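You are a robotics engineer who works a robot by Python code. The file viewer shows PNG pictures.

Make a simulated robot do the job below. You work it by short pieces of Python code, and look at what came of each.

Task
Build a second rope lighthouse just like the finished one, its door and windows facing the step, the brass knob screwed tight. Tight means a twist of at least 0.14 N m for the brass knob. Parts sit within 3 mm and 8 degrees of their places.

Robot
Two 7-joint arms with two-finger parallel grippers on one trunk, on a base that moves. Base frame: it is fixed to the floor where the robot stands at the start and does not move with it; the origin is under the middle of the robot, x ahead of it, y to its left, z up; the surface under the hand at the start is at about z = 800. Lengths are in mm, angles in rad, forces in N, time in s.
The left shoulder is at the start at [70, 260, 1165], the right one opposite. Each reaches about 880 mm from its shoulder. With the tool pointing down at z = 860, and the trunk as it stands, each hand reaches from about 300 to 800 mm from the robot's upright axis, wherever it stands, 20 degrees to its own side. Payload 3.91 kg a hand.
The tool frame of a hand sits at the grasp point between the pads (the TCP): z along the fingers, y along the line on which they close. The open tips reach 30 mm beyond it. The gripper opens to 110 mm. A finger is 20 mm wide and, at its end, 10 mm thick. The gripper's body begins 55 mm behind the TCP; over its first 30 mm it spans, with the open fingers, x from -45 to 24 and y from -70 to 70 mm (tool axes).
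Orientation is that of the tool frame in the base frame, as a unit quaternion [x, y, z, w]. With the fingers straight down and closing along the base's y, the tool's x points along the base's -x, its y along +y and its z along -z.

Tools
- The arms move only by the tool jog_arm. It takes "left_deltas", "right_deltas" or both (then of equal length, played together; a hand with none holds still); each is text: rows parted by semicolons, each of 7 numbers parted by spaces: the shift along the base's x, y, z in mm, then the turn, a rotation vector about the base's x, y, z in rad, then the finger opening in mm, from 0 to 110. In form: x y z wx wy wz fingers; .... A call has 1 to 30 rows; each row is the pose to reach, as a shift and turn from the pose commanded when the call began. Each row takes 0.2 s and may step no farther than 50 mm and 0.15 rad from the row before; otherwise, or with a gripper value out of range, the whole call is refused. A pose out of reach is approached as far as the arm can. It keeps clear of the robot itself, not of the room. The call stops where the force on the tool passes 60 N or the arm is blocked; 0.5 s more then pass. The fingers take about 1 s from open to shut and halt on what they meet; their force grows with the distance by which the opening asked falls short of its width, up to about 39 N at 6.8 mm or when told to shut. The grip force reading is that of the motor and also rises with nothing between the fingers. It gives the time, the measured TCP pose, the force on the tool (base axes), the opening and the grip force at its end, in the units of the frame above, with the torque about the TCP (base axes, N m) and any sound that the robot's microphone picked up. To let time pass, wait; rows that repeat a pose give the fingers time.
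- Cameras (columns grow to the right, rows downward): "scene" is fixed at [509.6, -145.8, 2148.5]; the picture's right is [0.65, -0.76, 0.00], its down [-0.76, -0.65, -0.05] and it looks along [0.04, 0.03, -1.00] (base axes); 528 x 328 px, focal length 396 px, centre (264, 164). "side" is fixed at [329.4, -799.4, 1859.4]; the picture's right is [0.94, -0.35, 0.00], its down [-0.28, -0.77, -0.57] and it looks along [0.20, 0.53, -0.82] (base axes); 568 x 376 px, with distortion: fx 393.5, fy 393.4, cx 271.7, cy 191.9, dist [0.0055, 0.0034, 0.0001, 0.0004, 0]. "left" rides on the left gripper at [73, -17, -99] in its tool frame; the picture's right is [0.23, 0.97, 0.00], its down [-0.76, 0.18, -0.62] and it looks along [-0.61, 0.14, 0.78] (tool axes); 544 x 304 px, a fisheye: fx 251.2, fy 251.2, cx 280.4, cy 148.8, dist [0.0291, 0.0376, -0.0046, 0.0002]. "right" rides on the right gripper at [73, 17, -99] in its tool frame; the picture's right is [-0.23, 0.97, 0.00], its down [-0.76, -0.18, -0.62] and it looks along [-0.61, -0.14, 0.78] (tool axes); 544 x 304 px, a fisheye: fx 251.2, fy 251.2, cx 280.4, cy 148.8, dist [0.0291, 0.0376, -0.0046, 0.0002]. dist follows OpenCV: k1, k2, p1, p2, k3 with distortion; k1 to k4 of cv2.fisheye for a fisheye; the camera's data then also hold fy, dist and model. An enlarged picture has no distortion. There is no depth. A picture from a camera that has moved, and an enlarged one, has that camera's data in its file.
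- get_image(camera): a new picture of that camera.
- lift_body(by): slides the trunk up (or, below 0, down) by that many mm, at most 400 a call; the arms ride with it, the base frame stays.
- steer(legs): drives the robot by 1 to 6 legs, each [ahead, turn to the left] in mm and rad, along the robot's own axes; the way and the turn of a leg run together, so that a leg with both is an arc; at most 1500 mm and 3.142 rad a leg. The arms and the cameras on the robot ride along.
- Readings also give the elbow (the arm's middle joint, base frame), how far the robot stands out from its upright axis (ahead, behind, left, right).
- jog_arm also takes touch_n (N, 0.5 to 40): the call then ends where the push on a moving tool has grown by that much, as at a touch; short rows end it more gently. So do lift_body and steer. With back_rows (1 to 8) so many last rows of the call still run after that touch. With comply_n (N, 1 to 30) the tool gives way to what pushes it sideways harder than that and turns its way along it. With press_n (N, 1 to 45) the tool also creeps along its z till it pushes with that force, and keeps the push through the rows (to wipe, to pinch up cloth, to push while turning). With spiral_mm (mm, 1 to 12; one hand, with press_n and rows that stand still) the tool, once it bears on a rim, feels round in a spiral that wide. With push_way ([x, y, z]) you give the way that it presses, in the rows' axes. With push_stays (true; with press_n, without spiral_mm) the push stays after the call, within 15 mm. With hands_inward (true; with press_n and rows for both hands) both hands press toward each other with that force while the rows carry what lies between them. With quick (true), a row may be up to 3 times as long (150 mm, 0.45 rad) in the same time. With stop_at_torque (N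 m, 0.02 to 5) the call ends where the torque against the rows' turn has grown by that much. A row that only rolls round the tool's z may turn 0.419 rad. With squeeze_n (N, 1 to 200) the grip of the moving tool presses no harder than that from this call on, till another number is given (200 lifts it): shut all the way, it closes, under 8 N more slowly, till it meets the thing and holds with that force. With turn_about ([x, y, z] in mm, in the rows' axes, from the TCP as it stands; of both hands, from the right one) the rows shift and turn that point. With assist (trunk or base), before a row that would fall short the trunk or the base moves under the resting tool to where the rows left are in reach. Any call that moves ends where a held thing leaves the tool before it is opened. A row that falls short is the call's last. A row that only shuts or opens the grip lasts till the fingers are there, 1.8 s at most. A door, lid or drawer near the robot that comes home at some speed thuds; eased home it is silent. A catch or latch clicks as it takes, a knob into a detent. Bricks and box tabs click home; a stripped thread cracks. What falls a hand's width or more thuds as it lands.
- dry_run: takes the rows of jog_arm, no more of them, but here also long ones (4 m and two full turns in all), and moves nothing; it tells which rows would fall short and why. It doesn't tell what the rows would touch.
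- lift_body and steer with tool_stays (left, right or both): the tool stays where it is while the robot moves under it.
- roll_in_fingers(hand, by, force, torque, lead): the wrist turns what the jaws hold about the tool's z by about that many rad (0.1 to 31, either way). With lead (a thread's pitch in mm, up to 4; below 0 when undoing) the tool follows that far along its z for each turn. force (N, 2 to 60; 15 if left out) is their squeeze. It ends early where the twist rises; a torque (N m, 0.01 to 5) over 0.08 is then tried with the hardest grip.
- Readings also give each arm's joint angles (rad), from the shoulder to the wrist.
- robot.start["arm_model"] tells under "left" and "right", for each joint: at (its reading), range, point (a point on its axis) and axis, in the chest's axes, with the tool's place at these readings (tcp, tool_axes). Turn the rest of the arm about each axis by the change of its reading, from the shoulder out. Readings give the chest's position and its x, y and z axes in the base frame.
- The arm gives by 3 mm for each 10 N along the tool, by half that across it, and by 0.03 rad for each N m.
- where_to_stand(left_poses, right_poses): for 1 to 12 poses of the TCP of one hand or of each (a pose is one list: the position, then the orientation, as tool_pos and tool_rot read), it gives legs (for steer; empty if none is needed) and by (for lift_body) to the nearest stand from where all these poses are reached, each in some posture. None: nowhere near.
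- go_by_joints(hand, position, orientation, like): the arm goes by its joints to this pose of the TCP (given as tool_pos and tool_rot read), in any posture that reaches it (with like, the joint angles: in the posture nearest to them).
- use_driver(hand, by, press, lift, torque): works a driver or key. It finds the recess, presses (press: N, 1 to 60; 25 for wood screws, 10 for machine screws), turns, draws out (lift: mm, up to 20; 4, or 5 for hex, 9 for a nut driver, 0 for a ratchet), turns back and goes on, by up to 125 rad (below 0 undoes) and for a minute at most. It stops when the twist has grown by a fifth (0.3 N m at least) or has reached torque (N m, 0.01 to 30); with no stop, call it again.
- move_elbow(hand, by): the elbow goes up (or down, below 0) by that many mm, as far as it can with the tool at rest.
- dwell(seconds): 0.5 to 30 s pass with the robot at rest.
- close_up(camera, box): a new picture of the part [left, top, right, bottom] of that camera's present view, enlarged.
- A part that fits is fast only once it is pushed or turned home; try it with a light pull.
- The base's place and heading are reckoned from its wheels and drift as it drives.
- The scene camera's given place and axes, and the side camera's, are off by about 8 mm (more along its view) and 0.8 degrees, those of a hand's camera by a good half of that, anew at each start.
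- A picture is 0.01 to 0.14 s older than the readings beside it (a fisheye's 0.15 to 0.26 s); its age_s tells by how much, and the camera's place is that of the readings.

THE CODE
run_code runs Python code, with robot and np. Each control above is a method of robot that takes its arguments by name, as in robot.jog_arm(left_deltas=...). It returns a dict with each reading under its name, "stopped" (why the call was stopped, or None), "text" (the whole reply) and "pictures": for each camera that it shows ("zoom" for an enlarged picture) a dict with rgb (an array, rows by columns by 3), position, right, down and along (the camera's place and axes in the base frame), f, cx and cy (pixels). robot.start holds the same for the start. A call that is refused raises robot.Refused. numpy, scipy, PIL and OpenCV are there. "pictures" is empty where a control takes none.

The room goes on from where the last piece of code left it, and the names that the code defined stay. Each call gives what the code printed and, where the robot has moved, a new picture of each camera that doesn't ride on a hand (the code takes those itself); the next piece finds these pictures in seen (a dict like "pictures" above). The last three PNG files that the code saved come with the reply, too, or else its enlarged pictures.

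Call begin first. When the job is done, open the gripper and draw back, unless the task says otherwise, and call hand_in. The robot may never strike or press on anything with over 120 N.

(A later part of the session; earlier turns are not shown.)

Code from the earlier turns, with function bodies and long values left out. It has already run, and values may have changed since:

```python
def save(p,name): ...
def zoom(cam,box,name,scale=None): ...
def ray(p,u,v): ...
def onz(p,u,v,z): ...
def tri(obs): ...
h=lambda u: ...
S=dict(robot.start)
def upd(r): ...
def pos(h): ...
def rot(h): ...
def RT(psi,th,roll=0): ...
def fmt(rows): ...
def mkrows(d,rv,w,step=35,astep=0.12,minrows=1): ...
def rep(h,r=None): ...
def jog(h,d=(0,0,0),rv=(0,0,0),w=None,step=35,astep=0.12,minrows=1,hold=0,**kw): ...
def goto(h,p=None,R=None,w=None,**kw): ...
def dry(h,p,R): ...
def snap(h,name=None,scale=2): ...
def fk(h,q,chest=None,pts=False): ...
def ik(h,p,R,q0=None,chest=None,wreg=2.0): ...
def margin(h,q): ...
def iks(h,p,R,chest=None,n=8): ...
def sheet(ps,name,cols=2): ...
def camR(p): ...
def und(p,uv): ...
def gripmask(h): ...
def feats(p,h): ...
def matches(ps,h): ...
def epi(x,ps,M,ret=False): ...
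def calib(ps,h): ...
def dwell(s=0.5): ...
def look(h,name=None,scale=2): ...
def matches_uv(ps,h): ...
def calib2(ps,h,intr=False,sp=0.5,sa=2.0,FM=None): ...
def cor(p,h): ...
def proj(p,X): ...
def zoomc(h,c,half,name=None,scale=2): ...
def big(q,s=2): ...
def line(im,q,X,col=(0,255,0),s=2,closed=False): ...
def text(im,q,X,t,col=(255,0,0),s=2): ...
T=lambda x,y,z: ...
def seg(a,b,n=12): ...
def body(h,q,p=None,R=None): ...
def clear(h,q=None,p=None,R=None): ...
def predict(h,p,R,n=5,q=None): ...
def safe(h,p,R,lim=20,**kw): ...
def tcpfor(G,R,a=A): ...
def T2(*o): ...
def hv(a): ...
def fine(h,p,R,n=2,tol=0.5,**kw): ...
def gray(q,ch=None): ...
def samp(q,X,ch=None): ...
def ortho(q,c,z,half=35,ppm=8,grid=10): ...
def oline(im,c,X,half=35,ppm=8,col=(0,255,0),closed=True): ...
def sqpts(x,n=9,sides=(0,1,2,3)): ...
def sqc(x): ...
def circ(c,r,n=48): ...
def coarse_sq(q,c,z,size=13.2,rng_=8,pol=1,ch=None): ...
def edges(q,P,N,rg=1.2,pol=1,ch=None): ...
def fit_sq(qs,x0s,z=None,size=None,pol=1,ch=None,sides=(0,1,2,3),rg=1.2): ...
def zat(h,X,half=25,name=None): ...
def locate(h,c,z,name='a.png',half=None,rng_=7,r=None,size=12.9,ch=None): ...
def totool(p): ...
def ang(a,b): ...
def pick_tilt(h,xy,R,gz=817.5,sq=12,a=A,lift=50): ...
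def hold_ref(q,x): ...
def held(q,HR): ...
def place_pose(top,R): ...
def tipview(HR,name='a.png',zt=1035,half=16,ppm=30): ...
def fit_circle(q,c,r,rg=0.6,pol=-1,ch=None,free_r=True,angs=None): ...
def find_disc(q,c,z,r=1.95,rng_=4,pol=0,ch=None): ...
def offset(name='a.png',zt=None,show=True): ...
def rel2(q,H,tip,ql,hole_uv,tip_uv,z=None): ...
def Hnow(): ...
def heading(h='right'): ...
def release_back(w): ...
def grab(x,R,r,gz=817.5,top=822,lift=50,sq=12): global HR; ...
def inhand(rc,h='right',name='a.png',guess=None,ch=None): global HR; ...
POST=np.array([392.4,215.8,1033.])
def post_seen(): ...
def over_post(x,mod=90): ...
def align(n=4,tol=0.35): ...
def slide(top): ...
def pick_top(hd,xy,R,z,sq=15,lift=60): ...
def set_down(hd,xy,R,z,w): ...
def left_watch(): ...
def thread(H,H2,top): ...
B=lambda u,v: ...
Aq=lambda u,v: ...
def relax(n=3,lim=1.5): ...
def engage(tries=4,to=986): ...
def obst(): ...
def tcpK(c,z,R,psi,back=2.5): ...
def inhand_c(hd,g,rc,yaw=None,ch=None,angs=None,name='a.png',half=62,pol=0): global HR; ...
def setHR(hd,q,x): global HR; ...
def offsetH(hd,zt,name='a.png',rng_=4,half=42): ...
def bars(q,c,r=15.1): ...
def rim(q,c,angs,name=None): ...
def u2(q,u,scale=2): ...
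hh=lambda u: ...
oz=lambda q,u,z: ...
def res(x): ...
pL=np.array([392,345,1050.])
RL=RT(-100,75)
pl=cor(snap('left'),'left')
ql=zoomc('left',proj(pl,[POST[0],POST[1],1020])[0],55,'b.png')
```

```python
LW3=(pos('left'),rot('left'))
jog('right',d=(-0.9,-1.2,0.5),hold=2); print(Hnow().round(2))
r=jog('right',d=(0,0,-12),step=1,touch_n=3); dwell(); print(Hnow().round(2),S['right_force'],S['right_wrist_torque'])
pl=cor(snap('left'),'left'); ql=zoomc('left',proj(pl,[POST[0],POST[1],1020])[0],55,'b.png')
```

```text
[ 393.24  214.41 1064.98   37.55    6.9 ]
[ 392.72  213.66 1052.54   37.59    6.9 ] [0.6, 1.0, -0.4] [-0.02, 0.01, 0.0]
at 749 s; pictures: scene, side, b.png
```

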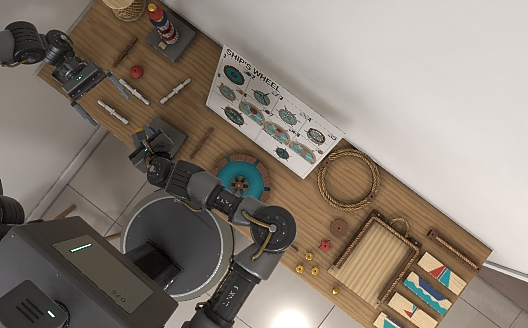

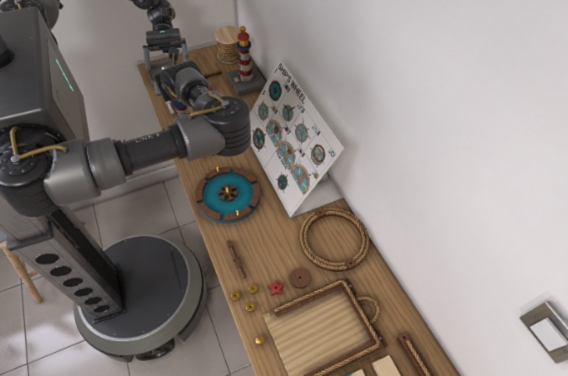

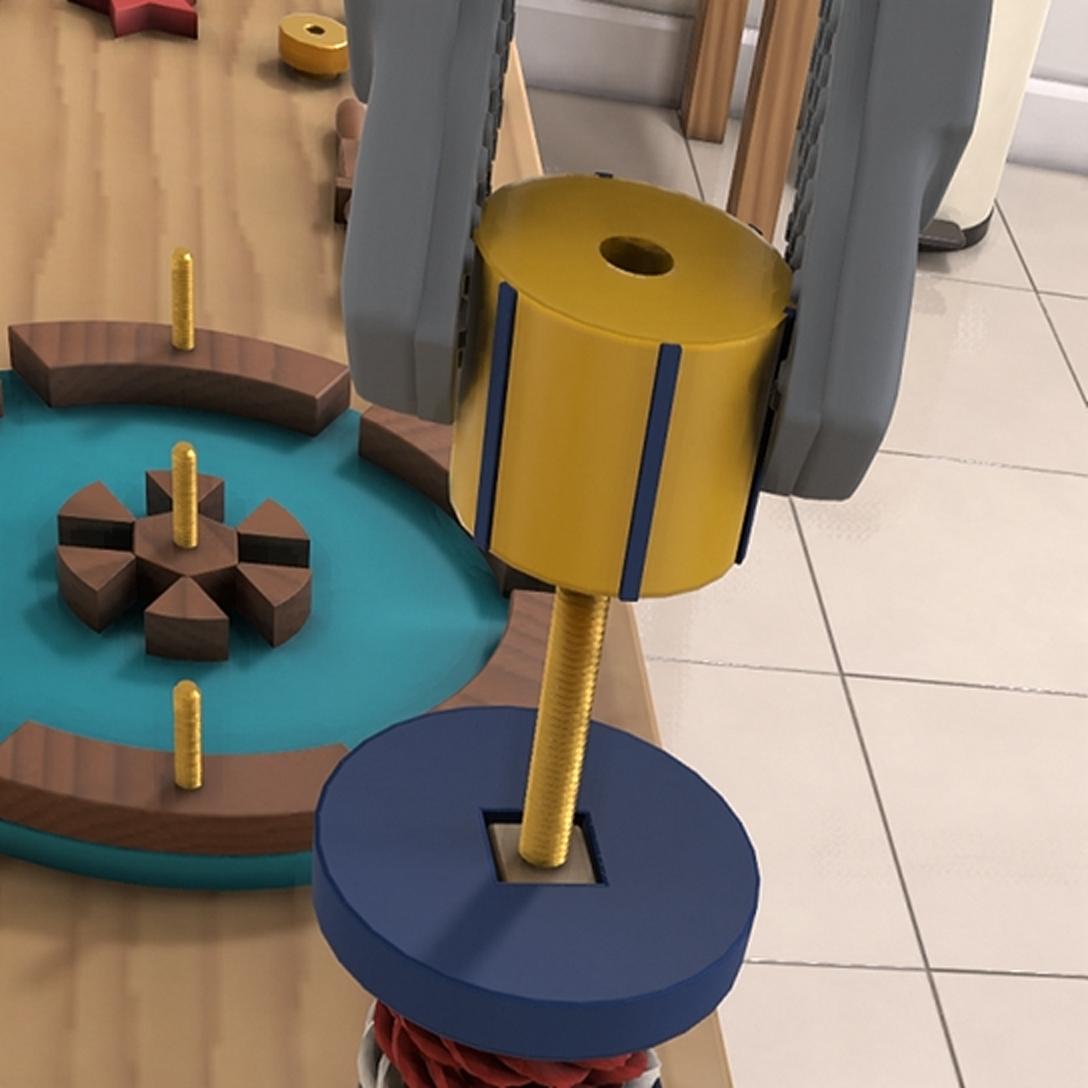

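```python
jog('right',d=(0.1,0.3,0))
ok=slide(1009.6); print(ok); rep('right')
pl=cor(snap('left'),'left'); ql=zoomc('left',proj(pl,[POST[0],POST[1],1000])[0],55,'b.png')
```

```text
slide [ 392.1  213.8 1015.2   37.5    6.9] [0.2, -0.5, -0.4] [(48, 'grip', 'post')]
STOPPED: stopped in row 11 (right hand): the force on the tool changed by as much as was asked; the commanded pose now lies on the row's line, as far along as the tool got
seat [ 392.9  215.  1007.9   37.6    6.9] [-0.4, 0.4, 1.2]
True
right pos [ 390.  201. 1012.] F [-0.4, 0.4, 1.2] T [-0.02, 0.01, -0.01] w 29.5 g 12.3 q [1.41, -0.009, -1.792, 1.85, -0.501, -0.456, -1.47] elb [444.8, -227.4, 1227.4] stop: None
at 756 s; pictures: scene, side, b.png
```

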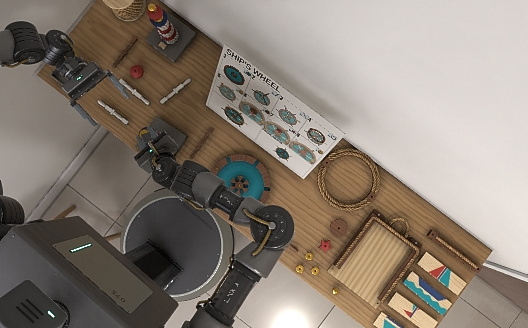

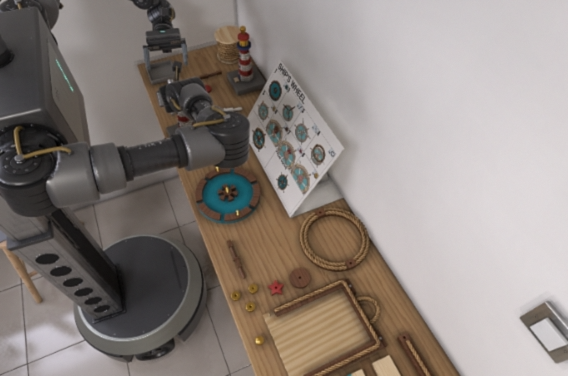

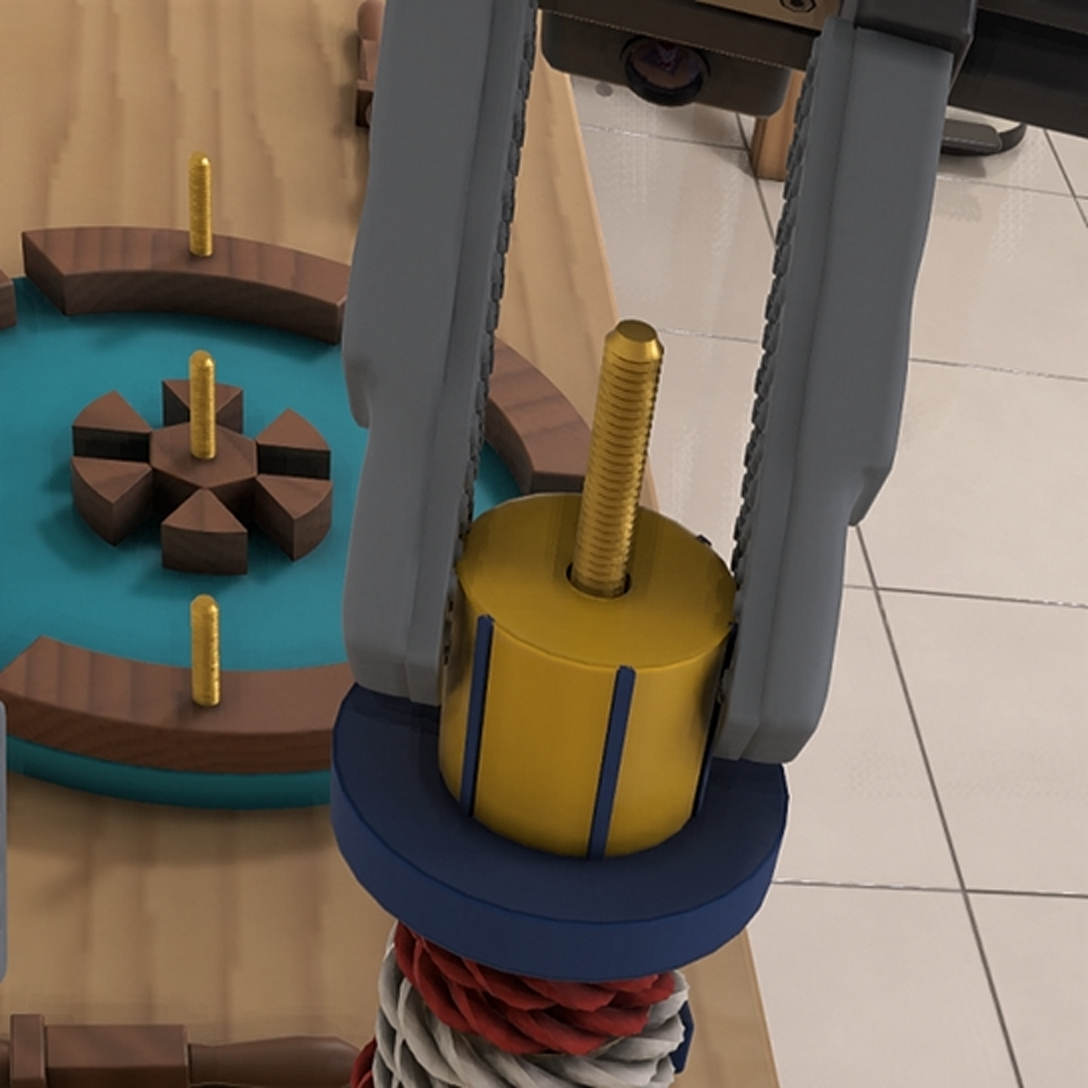

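```python
release_back(55); print(pos('right'))
safe('left',[440,380,1050],RT(-95,60))
pL=np.array([480,430,950.]); RL=RT(-45,10); print(dry('left',pL,RL)[:200],predict('left',pL,RL))
for psi in [-90,-60,-30,0,30]:
    print(psi,ik('left',np.array([510,440,830.]),RT(psi,0)),ik('left',np.array([392,215,1060.]),RT(psi,0)))
pl=cor(snap('left','a.png'),'left')
```

```text
right pos [ 390.2  201.2 1011.7] F [0.6, -0.1, 0.3] T [0.0, 0.01, 0.0] w 54.4 g 0.2 q [1.408, -0.01, -1.792, 1.848, -0.501, -0.456, -1.47] elb [444.8, -227.4, 1227.4] stop: None
[ 381.8  133.8 1036.9]
   left [ 439.  382. 1051.] q [1.55, 1.286, -1.833, 1.665, -0.848, 0.951, -2.623] clear [(33, 'upper', 'lwall'), (43, 'fore', 'lwall')]
every row is in reach ([(30, 'upper', 'lwall'), (34, 'upper', 'lwall'), (40, 'fore', 'lwall')], array([ 1.58,  1.12, -1.88,  1.82, -1.1 , -0.06, -1.67]))
-90 (array([ 1.37,  0.85, -1.98,  1.4 , -1.  , -0.04, -2.57]), 0.0, array([ 334.,  527., 1225.])) (array([ 2.03,  0.52, -2.09,  2.36, -1.1 ,  0.09, -1.39]), 0.0, array([ 383.,  427., 1429.]))
-60 (array([ 1.32,  0.86, -1.88,  1.39, -1.05, -0.08, -2.08]), 0.0, array([ 329.,  529., 1215.])) (array([ 2.03,  0.52, -2.09,  2.36, -1.1 ,  0.09, -0.86]), 0.0, array([ 383.,  427., 1429.]))
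-30 (array([ 1.3 ,  0.86, -1.84,  1.39, -1.07, -0.09, -1.57]), 0.0, array([ 327.,  530., 1212.])) (array([ 2.03,  0.52, -2.09,  2.36, -1.1 ,  0.09, -0.34]), 0.0, array([ 383.,  427., 1429.]))
0 (array([ 1.29,  0.86, -1.83,  1.38, -1.07, -0.09, -1.05]), 0.0, array([ 327.,  530., 1211.])) (array([ 2.03,  0.52, -2.09,  2.36, -1.1 ,  0.09,  0.18]), 0.0, array([ 383.,  427., 1429.]))
30 (array([ 1.29,  0.86, -1.83,  1.38, -1.07, -0.09, -0.52]), 0.0, array([ 327.,  530., 1210.])) (array([ 2.03,  0.52, -2.09,  2.36, -1.1 ,  0.09,  0.71]), 0.0, array([ 383.,  427., 1429.]))
at 761 s; pictures: scene, side, a.png
```

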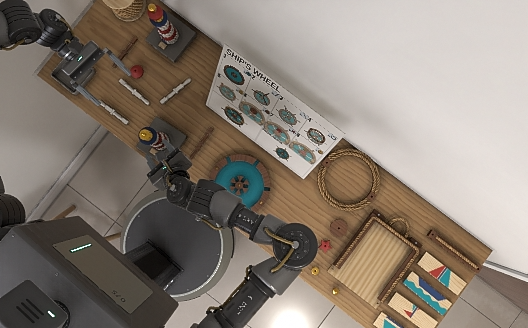

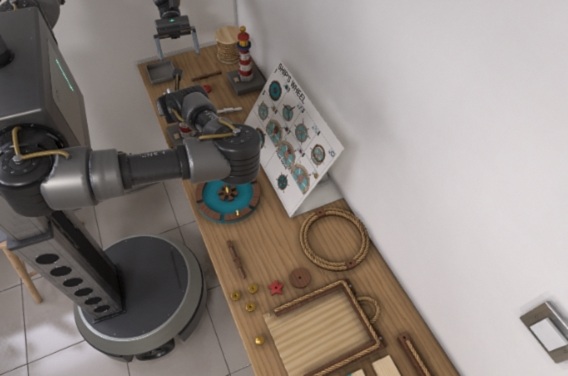

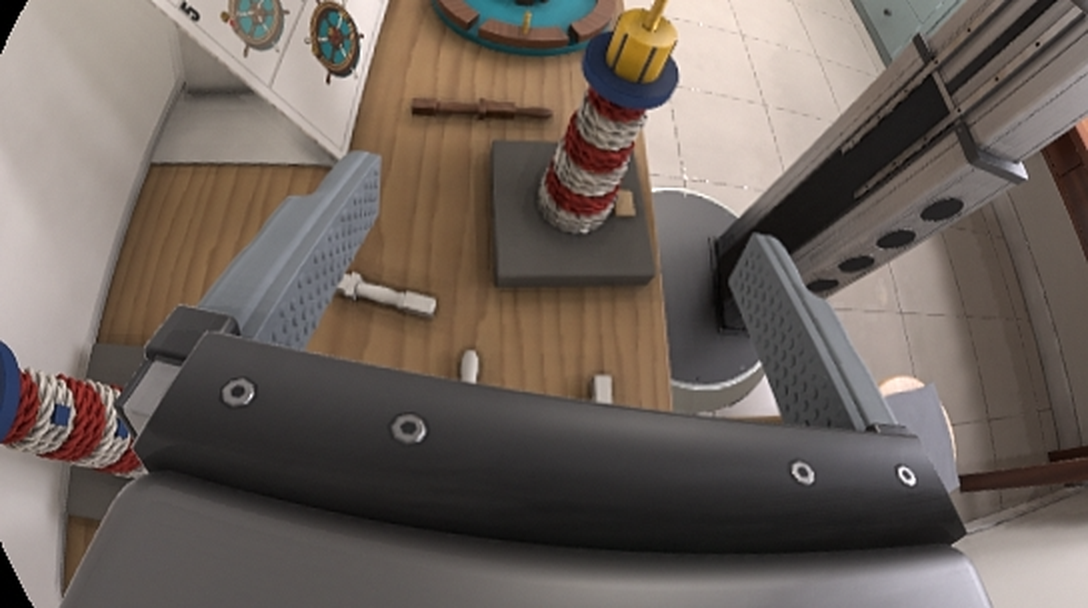

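```python
safe('left',[470,440,940],RT(-30,20),touch_n=6)
dwell(); pl=cor(snap('left','a.png'),'left'); q1=zoomc('left',proj(pl,[510,440,808])[0],32,'b.png'); print(q1['position'])
```

```text
left [471.6 438.3 938.8] q [1.431, 1.258, -1.801, 1.916, -0.89, -0.194, -1.527] clear [(39, 'upper', 'lwall'), (49, 'fore', 'lwall')]
[ 508.6617028   436.30455043 1055.73397882]
at 767 s; pictures: scene, side, a.png, b.png
```

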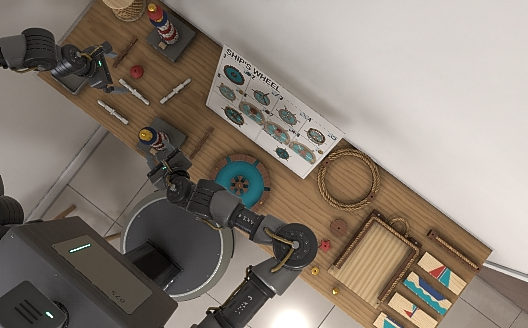

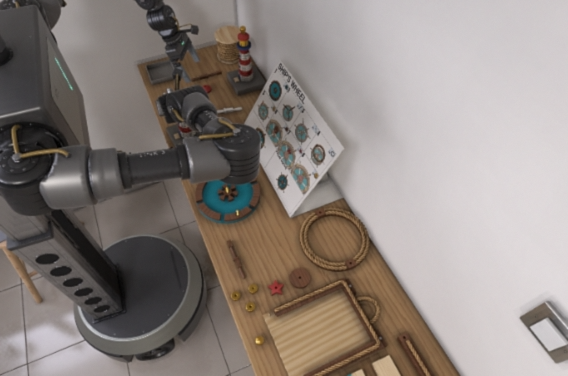

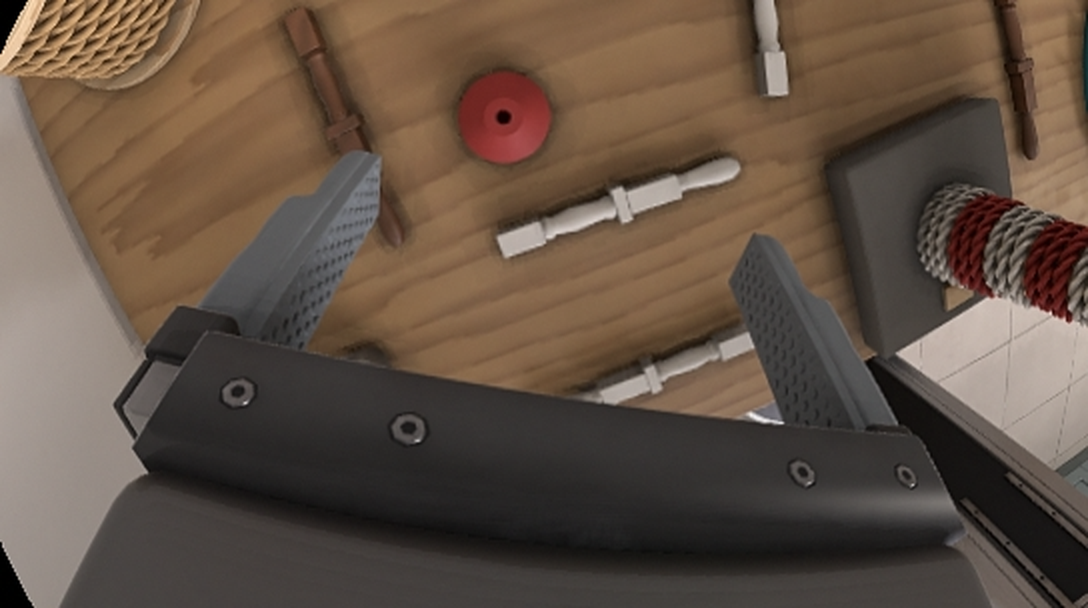

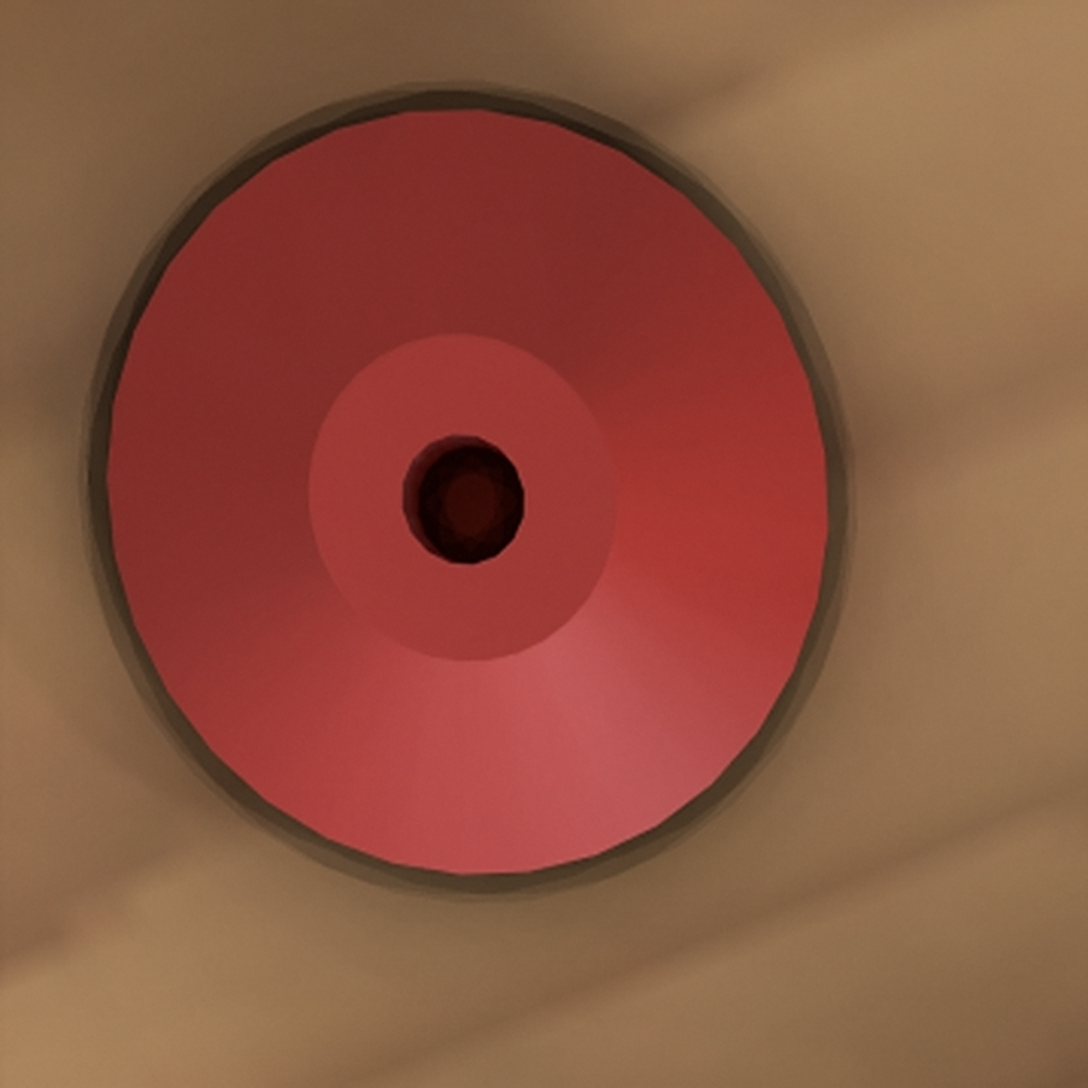

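```python
RED=(1,-1,0)
c,r,e=fit_circle(q1,oz(q1,(467,491),805),22,3,-1,RED); c,r,e=fit_circle(q1,c,r,0.5,-1,RED); print('outer at 805',c,r,e); ROOF=c.copy()
c,r,e=fit_circle(q1,oz(q1,(463,498),817),3.5,1,1,None); print('hole at 817',c,r,e)
c2,r,e=fit_circle(q1,oz(q1,(463,498),817),8.8,1,0,None); print('flat at 817',c2,r,e)
for p,Rr in [([430,410,900],RT(10,55)),([440,440,900],RT(-10,55)),([470,500,900],RT(-50,55)),([500,530,900],RT(-70,55))]:
    print(p,dry('left',p,Rr)[:100],predict('left',p,Rr))
```

```text
outer at 805 [515.76951693 443.95549846 805.        ] 22.398793208154075 0.00907908777733013
hole at 817 [515.7684193  443.90714424 817.        ] 3.597991173651801 0.0016388927477710702
flat at 817 [515.76819496 443.90268837 817.        ] 9.128667829238783 0.0015597707371384217
[430, 410, 900] every row is in reach ([(27, 'upper', 'lwall'), (31, 'upper', 'lwall'), (32, 'upper', 'lwall')], array([ 0.68,  1.18, -1.88,  2.18,  1.05, -0.94, -2.2 ]))
[440, 440, 900] every row is in reach ([(21, 'upper', 'lwall'), (24, 'upper', 'lwall'), (25, 'upper', 'lwall')], array([ 0.89,  1.38, -1.98,  2.04,  0.53, -0.47, -1.91]))
[470, 500, 900] every row is in reach ([(22, 'upper', 'lwall'), (24, 'upper', 'lwall'), (25, 'upper', 'lwall')], array([ 1.05,  1.37, -1.88,  1.49,  0.04,  0.56, -2.1 ]))
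[500, 530, 900] every row is in reach ([(-13, 'wrist', 'lwall'), (-1, 'fore', 'lwall'), (-1, 'neck', 'lwall')], array([ 1.16,  1.15, -1.91,  1.01, -0.29,  1.08, -2.45]))
at 767 s; pictures: scene, side
```

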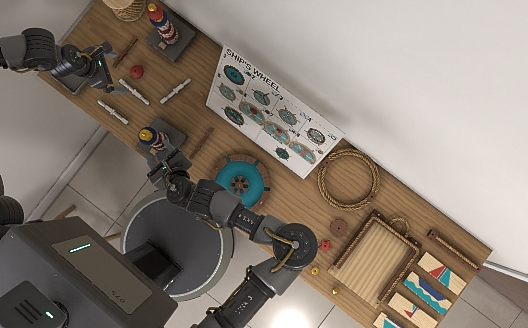

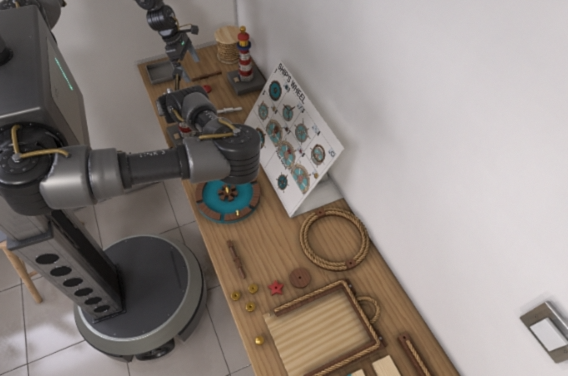

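```python
pr=cor(snap('right'),'right'); print(proj(pr,[[515.8,444,808],[680,428,1020]]))
qa=zoomc('right',proj(pr,[515.8,444,808])[0],25,'a.png')
safe('left',[440,420,925],RT(0,48),touch_n=6); dwell()
pl=cor(snap('left'),'left'); q2=zoomc('left',proj(pl,[515.8,444,808])[0],32,'b.png'); print(q2['position'])
```

```text
[[ 326.58642738  -11.22862587]
 [ 441.7308321  -136.45930006]]
   left [440.6 421.  926.7] q [0.983, 1.379, -1.887, 2.208, 0.236, -0.806, -1.679] clear [(24, 'upper', 'lwall'), (34, 'fore', 'lwall')]
[ 413.94335571  439.29053948 1044.34886396]
at 770 s; pictures: scene, side, a.png, b.png
```

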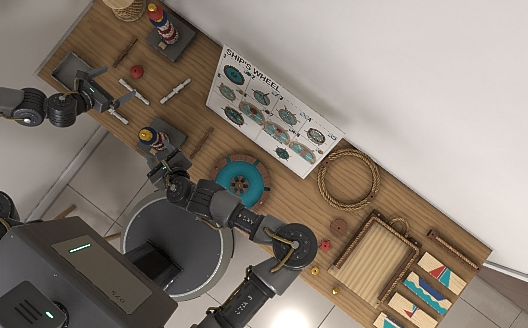

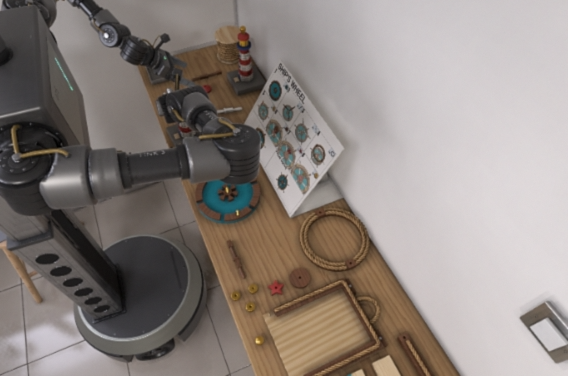

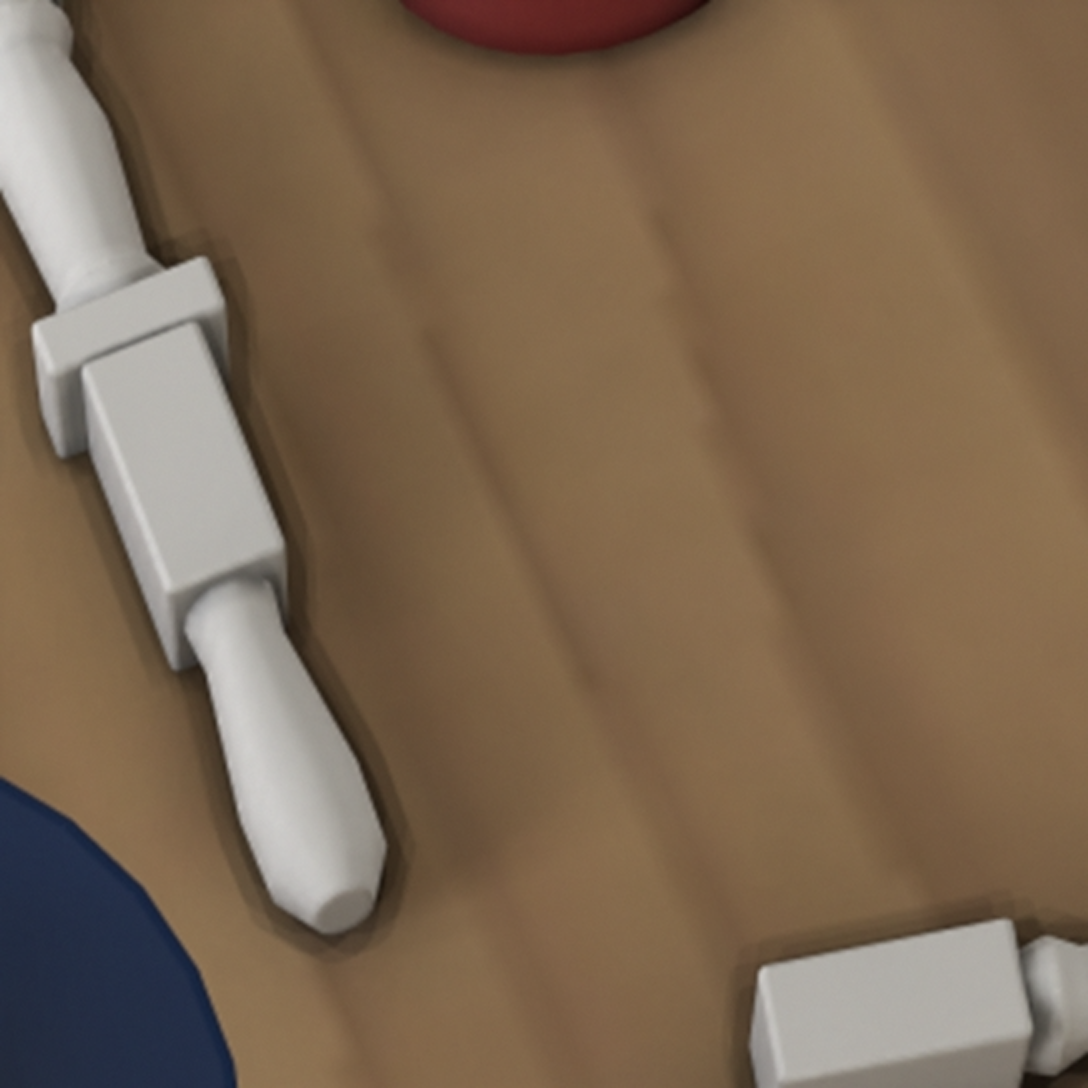

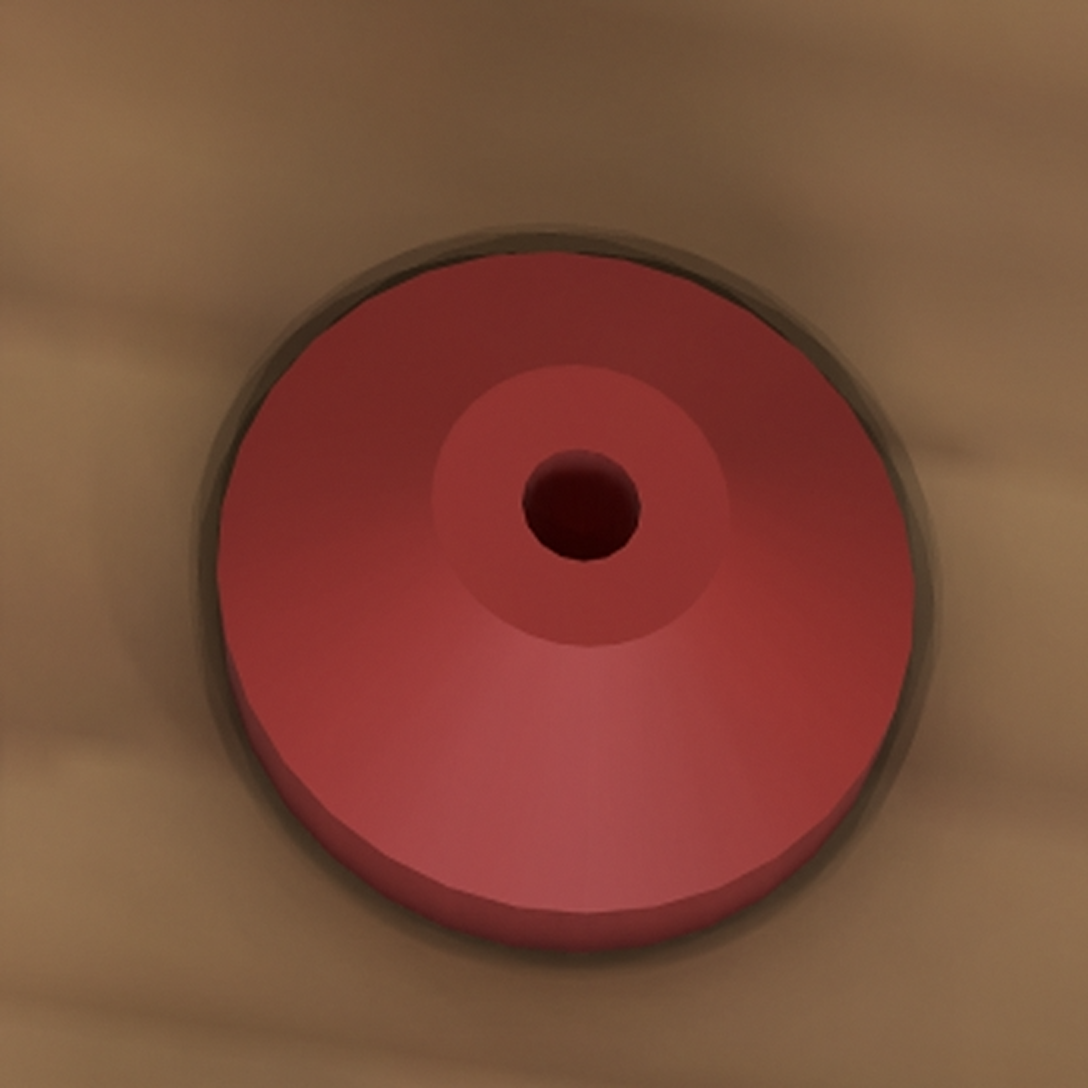

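```python
print('hole',tri([(q1,*hh((463,498))),(q2,*hh((581.5,505)))]))
def zaxis(q,u,xy):
    o,d=ray(q,*hh(u)); t=((np.array(xy[:2])-o[:2])@d[:2])/(d[:2]@d[:2]); return o+t*d
print('top',zaxis(q2,(581.5,505),ROOF))
for z in [802,805,808]:
    c,r,e=fit_circle(q2,oz(q2,(566,581),z),22.4,1.2,-1,RED,angs=np.arange(-80,81,8)); print(z,c.round(2),r,e)
dv=(ROOF-q2['position'])[:2]; dv/=np.linalg.norm(dv)
near=ROOF[:2]-22.4*dv
print('rim top',zaxis(q2,(548,909),near),'rim bottom',zaxis(q2,(543,947),near))
```

```text
hole (array([515.8, 443.6, 818.4]), [0.3, 0.3])
top [515.79522611 443.30287976 818.39072538]
802 [518.04 443.43 802.  ] 22.606815085646858 0.043822048762809374
805 [516.75 443.38 805.  ] 22.32122539481027 0.03756380950312632
808 [515.46 443.33 808.  ] 22.05013536055124 0.008346637329681883
rim top [493.43461184 441.0533773  808.604172  ] rim bottom [493.43448717 440.99567693 800.96037424]
at 770 s; pictures: none, as the robot has not moved
```

```python
RR=RT(-65,0)
safe('left',[500,440,930],RT(-35,15),w=66)
safe('left',[515.8,443.6,880],RR)
fine('left',[515.8,443.6,875],RR,2)
pl=cor(snap('left'),'left'); q3=zoomc('left',proj(pl,[515.8,444,812])[0],60,'b.png')
c,r,e=fit_circle(q3,[515.8,443.6,818.2],9.0,3,0,None); c,r,e=fit_circle(q3,c,r,0.5,0,None); print(c,r,e)
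c,r,e=fit_circle(q3,[515.8,443.6,818.2],3.5,2,1,None); c,r,e=fit_circle(q3,c,r,0.5,1,None); print(c,r,e); rep('left')
print(dry('left',[391,215,1085],RR)[:300],predict('left',[391,215,1085],RR))
```

```text
left [498.6 438.9 928.7] q [1.452, 1.143, -1.815, 1.761, -0.963, -0.113, -1.609] clear [(58, 'upper', 'lwall'), (68, 'fore', 'lwall')]
   left [514.6 442.9 879.2] q [1.478, 0.883, -1.986, 1.466, -1.082, -0.007, -2.105] clear [(67, 'grip', 'model'), (77, 'cam', 'model')]
[515.41756065 444.1253512  818.2       ] 9.091055376225519 0.0029128971433607376
[515.43433909 444.1201418  818.2       ] 3.5839772978474933 0.007586778728426058
left pos [516.2 441.7 874.5] F [-0.7, -0.4, 0.0] T [0.01, -0.02, -0.03] w 66.1 g 0.0 q [1.47, 0.878, -1.988, 1.464, -1.072, -0.016, -2.114] elb [330.5, 534.4, 1254.9] stop: None
every row is in reach ([(38, 'grip', 'post'), (56, 'grip', 'post'), (73, 'neck', 'post')], array([ 1.89,  0.6 , -1.77,  2.38, -1.37,  0.17, -0.94]))
at 776 s; pictures: scene, side, b.png
```

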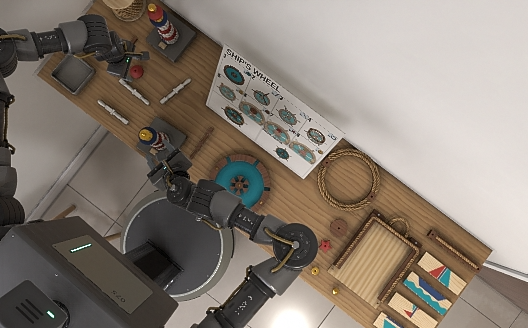

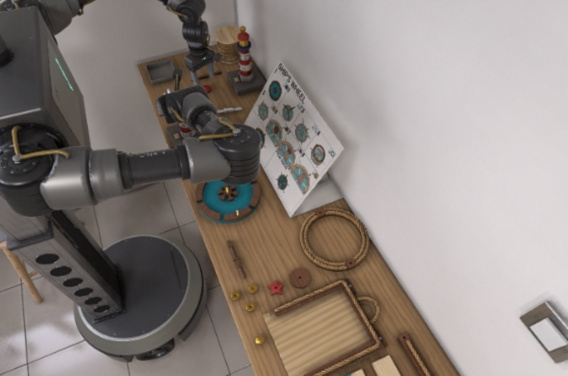

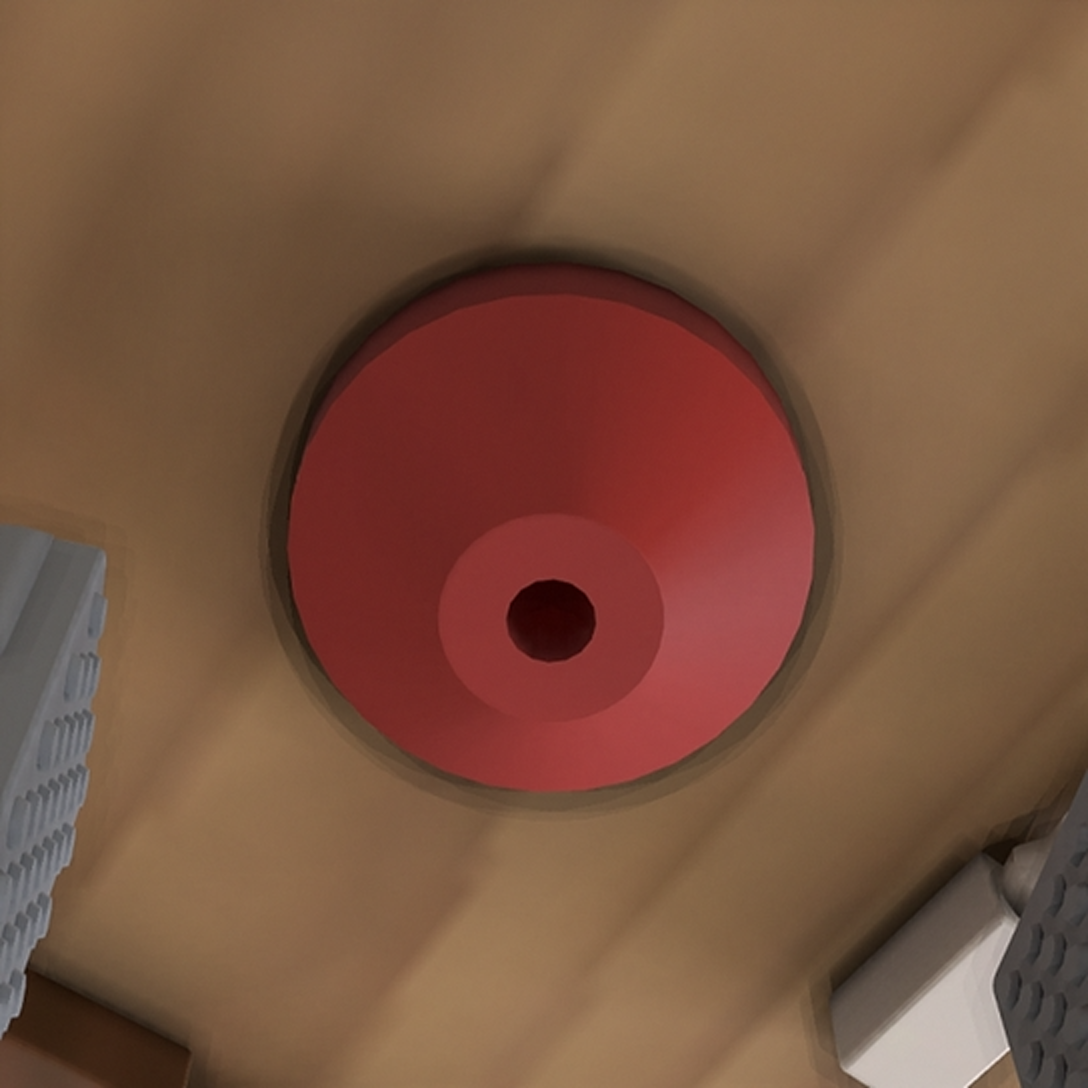

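```python
ROOF=np.array([515.5,443.9])
r=goto('left',[*ROOF,837],RR,w=60,step=8,touch_n=4); assert not r['stopped']
fine('left',[*ROOF,836],RR,1,touch_n=3)
r=jog('left',d=(0,0,-9),step=0.8,touch_n=2.5); dwell(); rep('left')
jog('left',d=(0,0,1.0),hold=2); rep('left')
pl=cor(snap('left'),'left'); q3=zoomc('left',proj(pl,[515.8,444,812])[0],75,'b.png')
c,r,e=fit_circle(q3,[515.8,443.6,818.2],9.0,3,0,None); c,r,e=fit_circle(q3,c,r,0.5,0,None); print(c,r,e, rot('left').inv().apply(c-pos('left')))
```

```text
STOPPED: stopped in row 11 (left hand): the force on the tool changed by as much as was asked; the commanded pose now lies on the row's line, as far along as the tool got
left pos [517.5 444.9 830.1] F [-0.4, -0.4, 1.3] T [-0.02, -0.04, -0.01] w 60.1 g 0.1 q [1.372, 0.833, -1.997, 1.354, -0.984, -0.016, -2.154] elb [337.6, 521.7, 1228.6] stop: None
left pos [517.  445.  831.7] F [-0.4, -0.1, -0.5] T [0.0, 0.01, 0.06] w 60.1 g 0.0 q [1.374, 0.834, -1.997, 1.356, -0.986, -0.016, -2.154] elb [337.6, 521.7, 1228.6] stop: None
[514.88399948 444.02709977 818.2       ] 9.057948523783425 0.00891257190233219 [3.65559365e-03 2.31438943e+00 1.35025028e+01]
at 784 s; pictures: scene, side, b.png
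```

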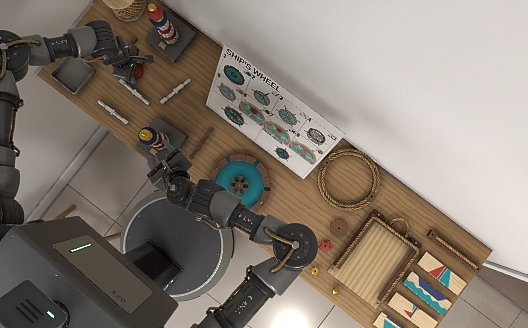

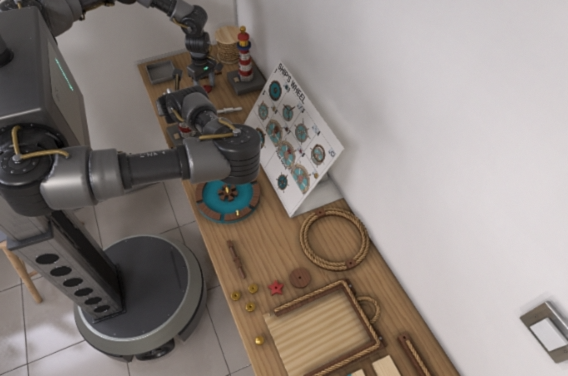

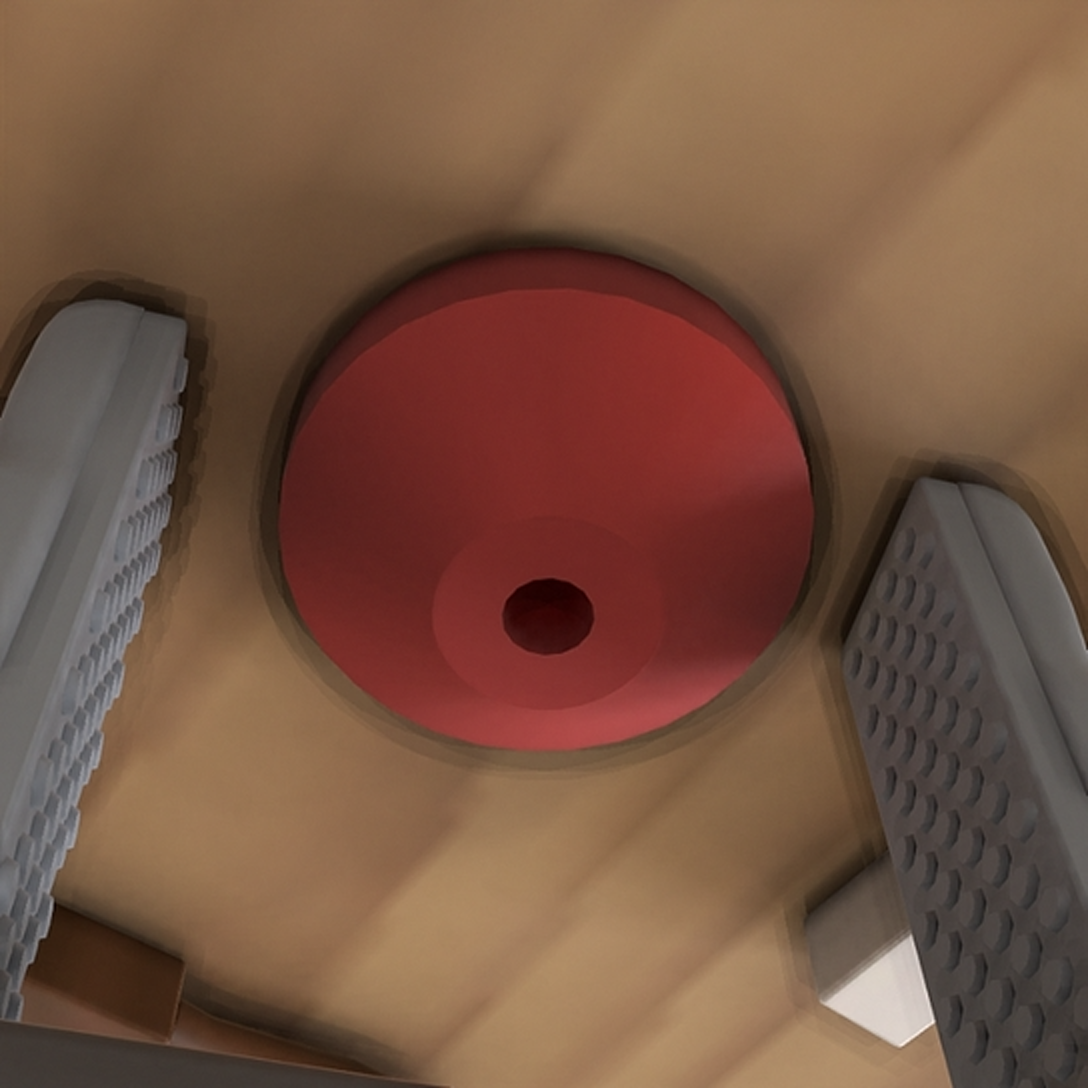

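```python
d=rot('left').apply([0,2.2,0]); jog('left',d=(d[0],d[1],-0.3),hold=2); rep('left')
jog('left',w=0,squeeze_n=12); dwell(); rep('left')
def roof_in_hand(name='b.png'):
    pl=cor(snap('left'),'left'); g=pos('left')+rot('left').apply([0,0,13.3])
    q=zoomc('left',proj(pl,g+[0,0,-6])[0],75,name)
    c,r,e=fit_circle(q,g,3.55,2.5,1,None); c,r,e=fit_circle(q,c,r,0.5,1,None)
    c2,r2,e2=fit_circle(q,g+[0,0,-10],22.0,2.0,0,None,angs=heading('left')+np.arange(140,221,6))
    Rc=camR(q); print('hole cam',(Rc.T@(c-q['position'])).round(2),'r',round(r,3),'tool',rot('left').inv().apply(c-pos('left')).round(2))
    return q,c
qA,cA=roof_in_hand('a.png')
jog('left',d=(0,0,60),step=10); dwell(); rep('left')
qB,cB=roof_in_hand('b.png')
```

```text
left pos [515.4 444.  829.4] F [-0.6, 0.6, 0.3] T [0.0, 0.0, 0.07] w 60.1 g 0.1 q [1.372, 0.838, -1.995, 1.367, -0.984, -0.021, -2.149] elb [335.8, 522.9, 1226.4] stop: None
left pos [515.8 444.2 829.6] F [0.6, -0.6, 0.8] T [0.01, 0.0, -0.01] w 42.0 g 9.3 q [1.372, 0.836, -1.995, 1.365, -0.986, -0.019, -2.15] elb [334.1, 522.1, 1226.2] stop: None
hole cam [ -1.65 -13.19 132.57] r 3.581 tool [ 0.38 -0.02 13.3 ]
left pos [515.  443.9 891.2] F [-0.9, -0.3, 0.7] T [0.02, -0.03, 0.01] w 42.0 g 9.4 q [1.491, 0.895, -1.965, 1.487, -1.112, -0.012, -2.103] elb [324.0, 538.5, 1262.4] stop: None
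hole cam [  2.39 -11.04 131.23] r 3.566 tool [-0.75  2.49 13.3 ]
at 789 s; pictures: scene, side, a.png, b.png
```

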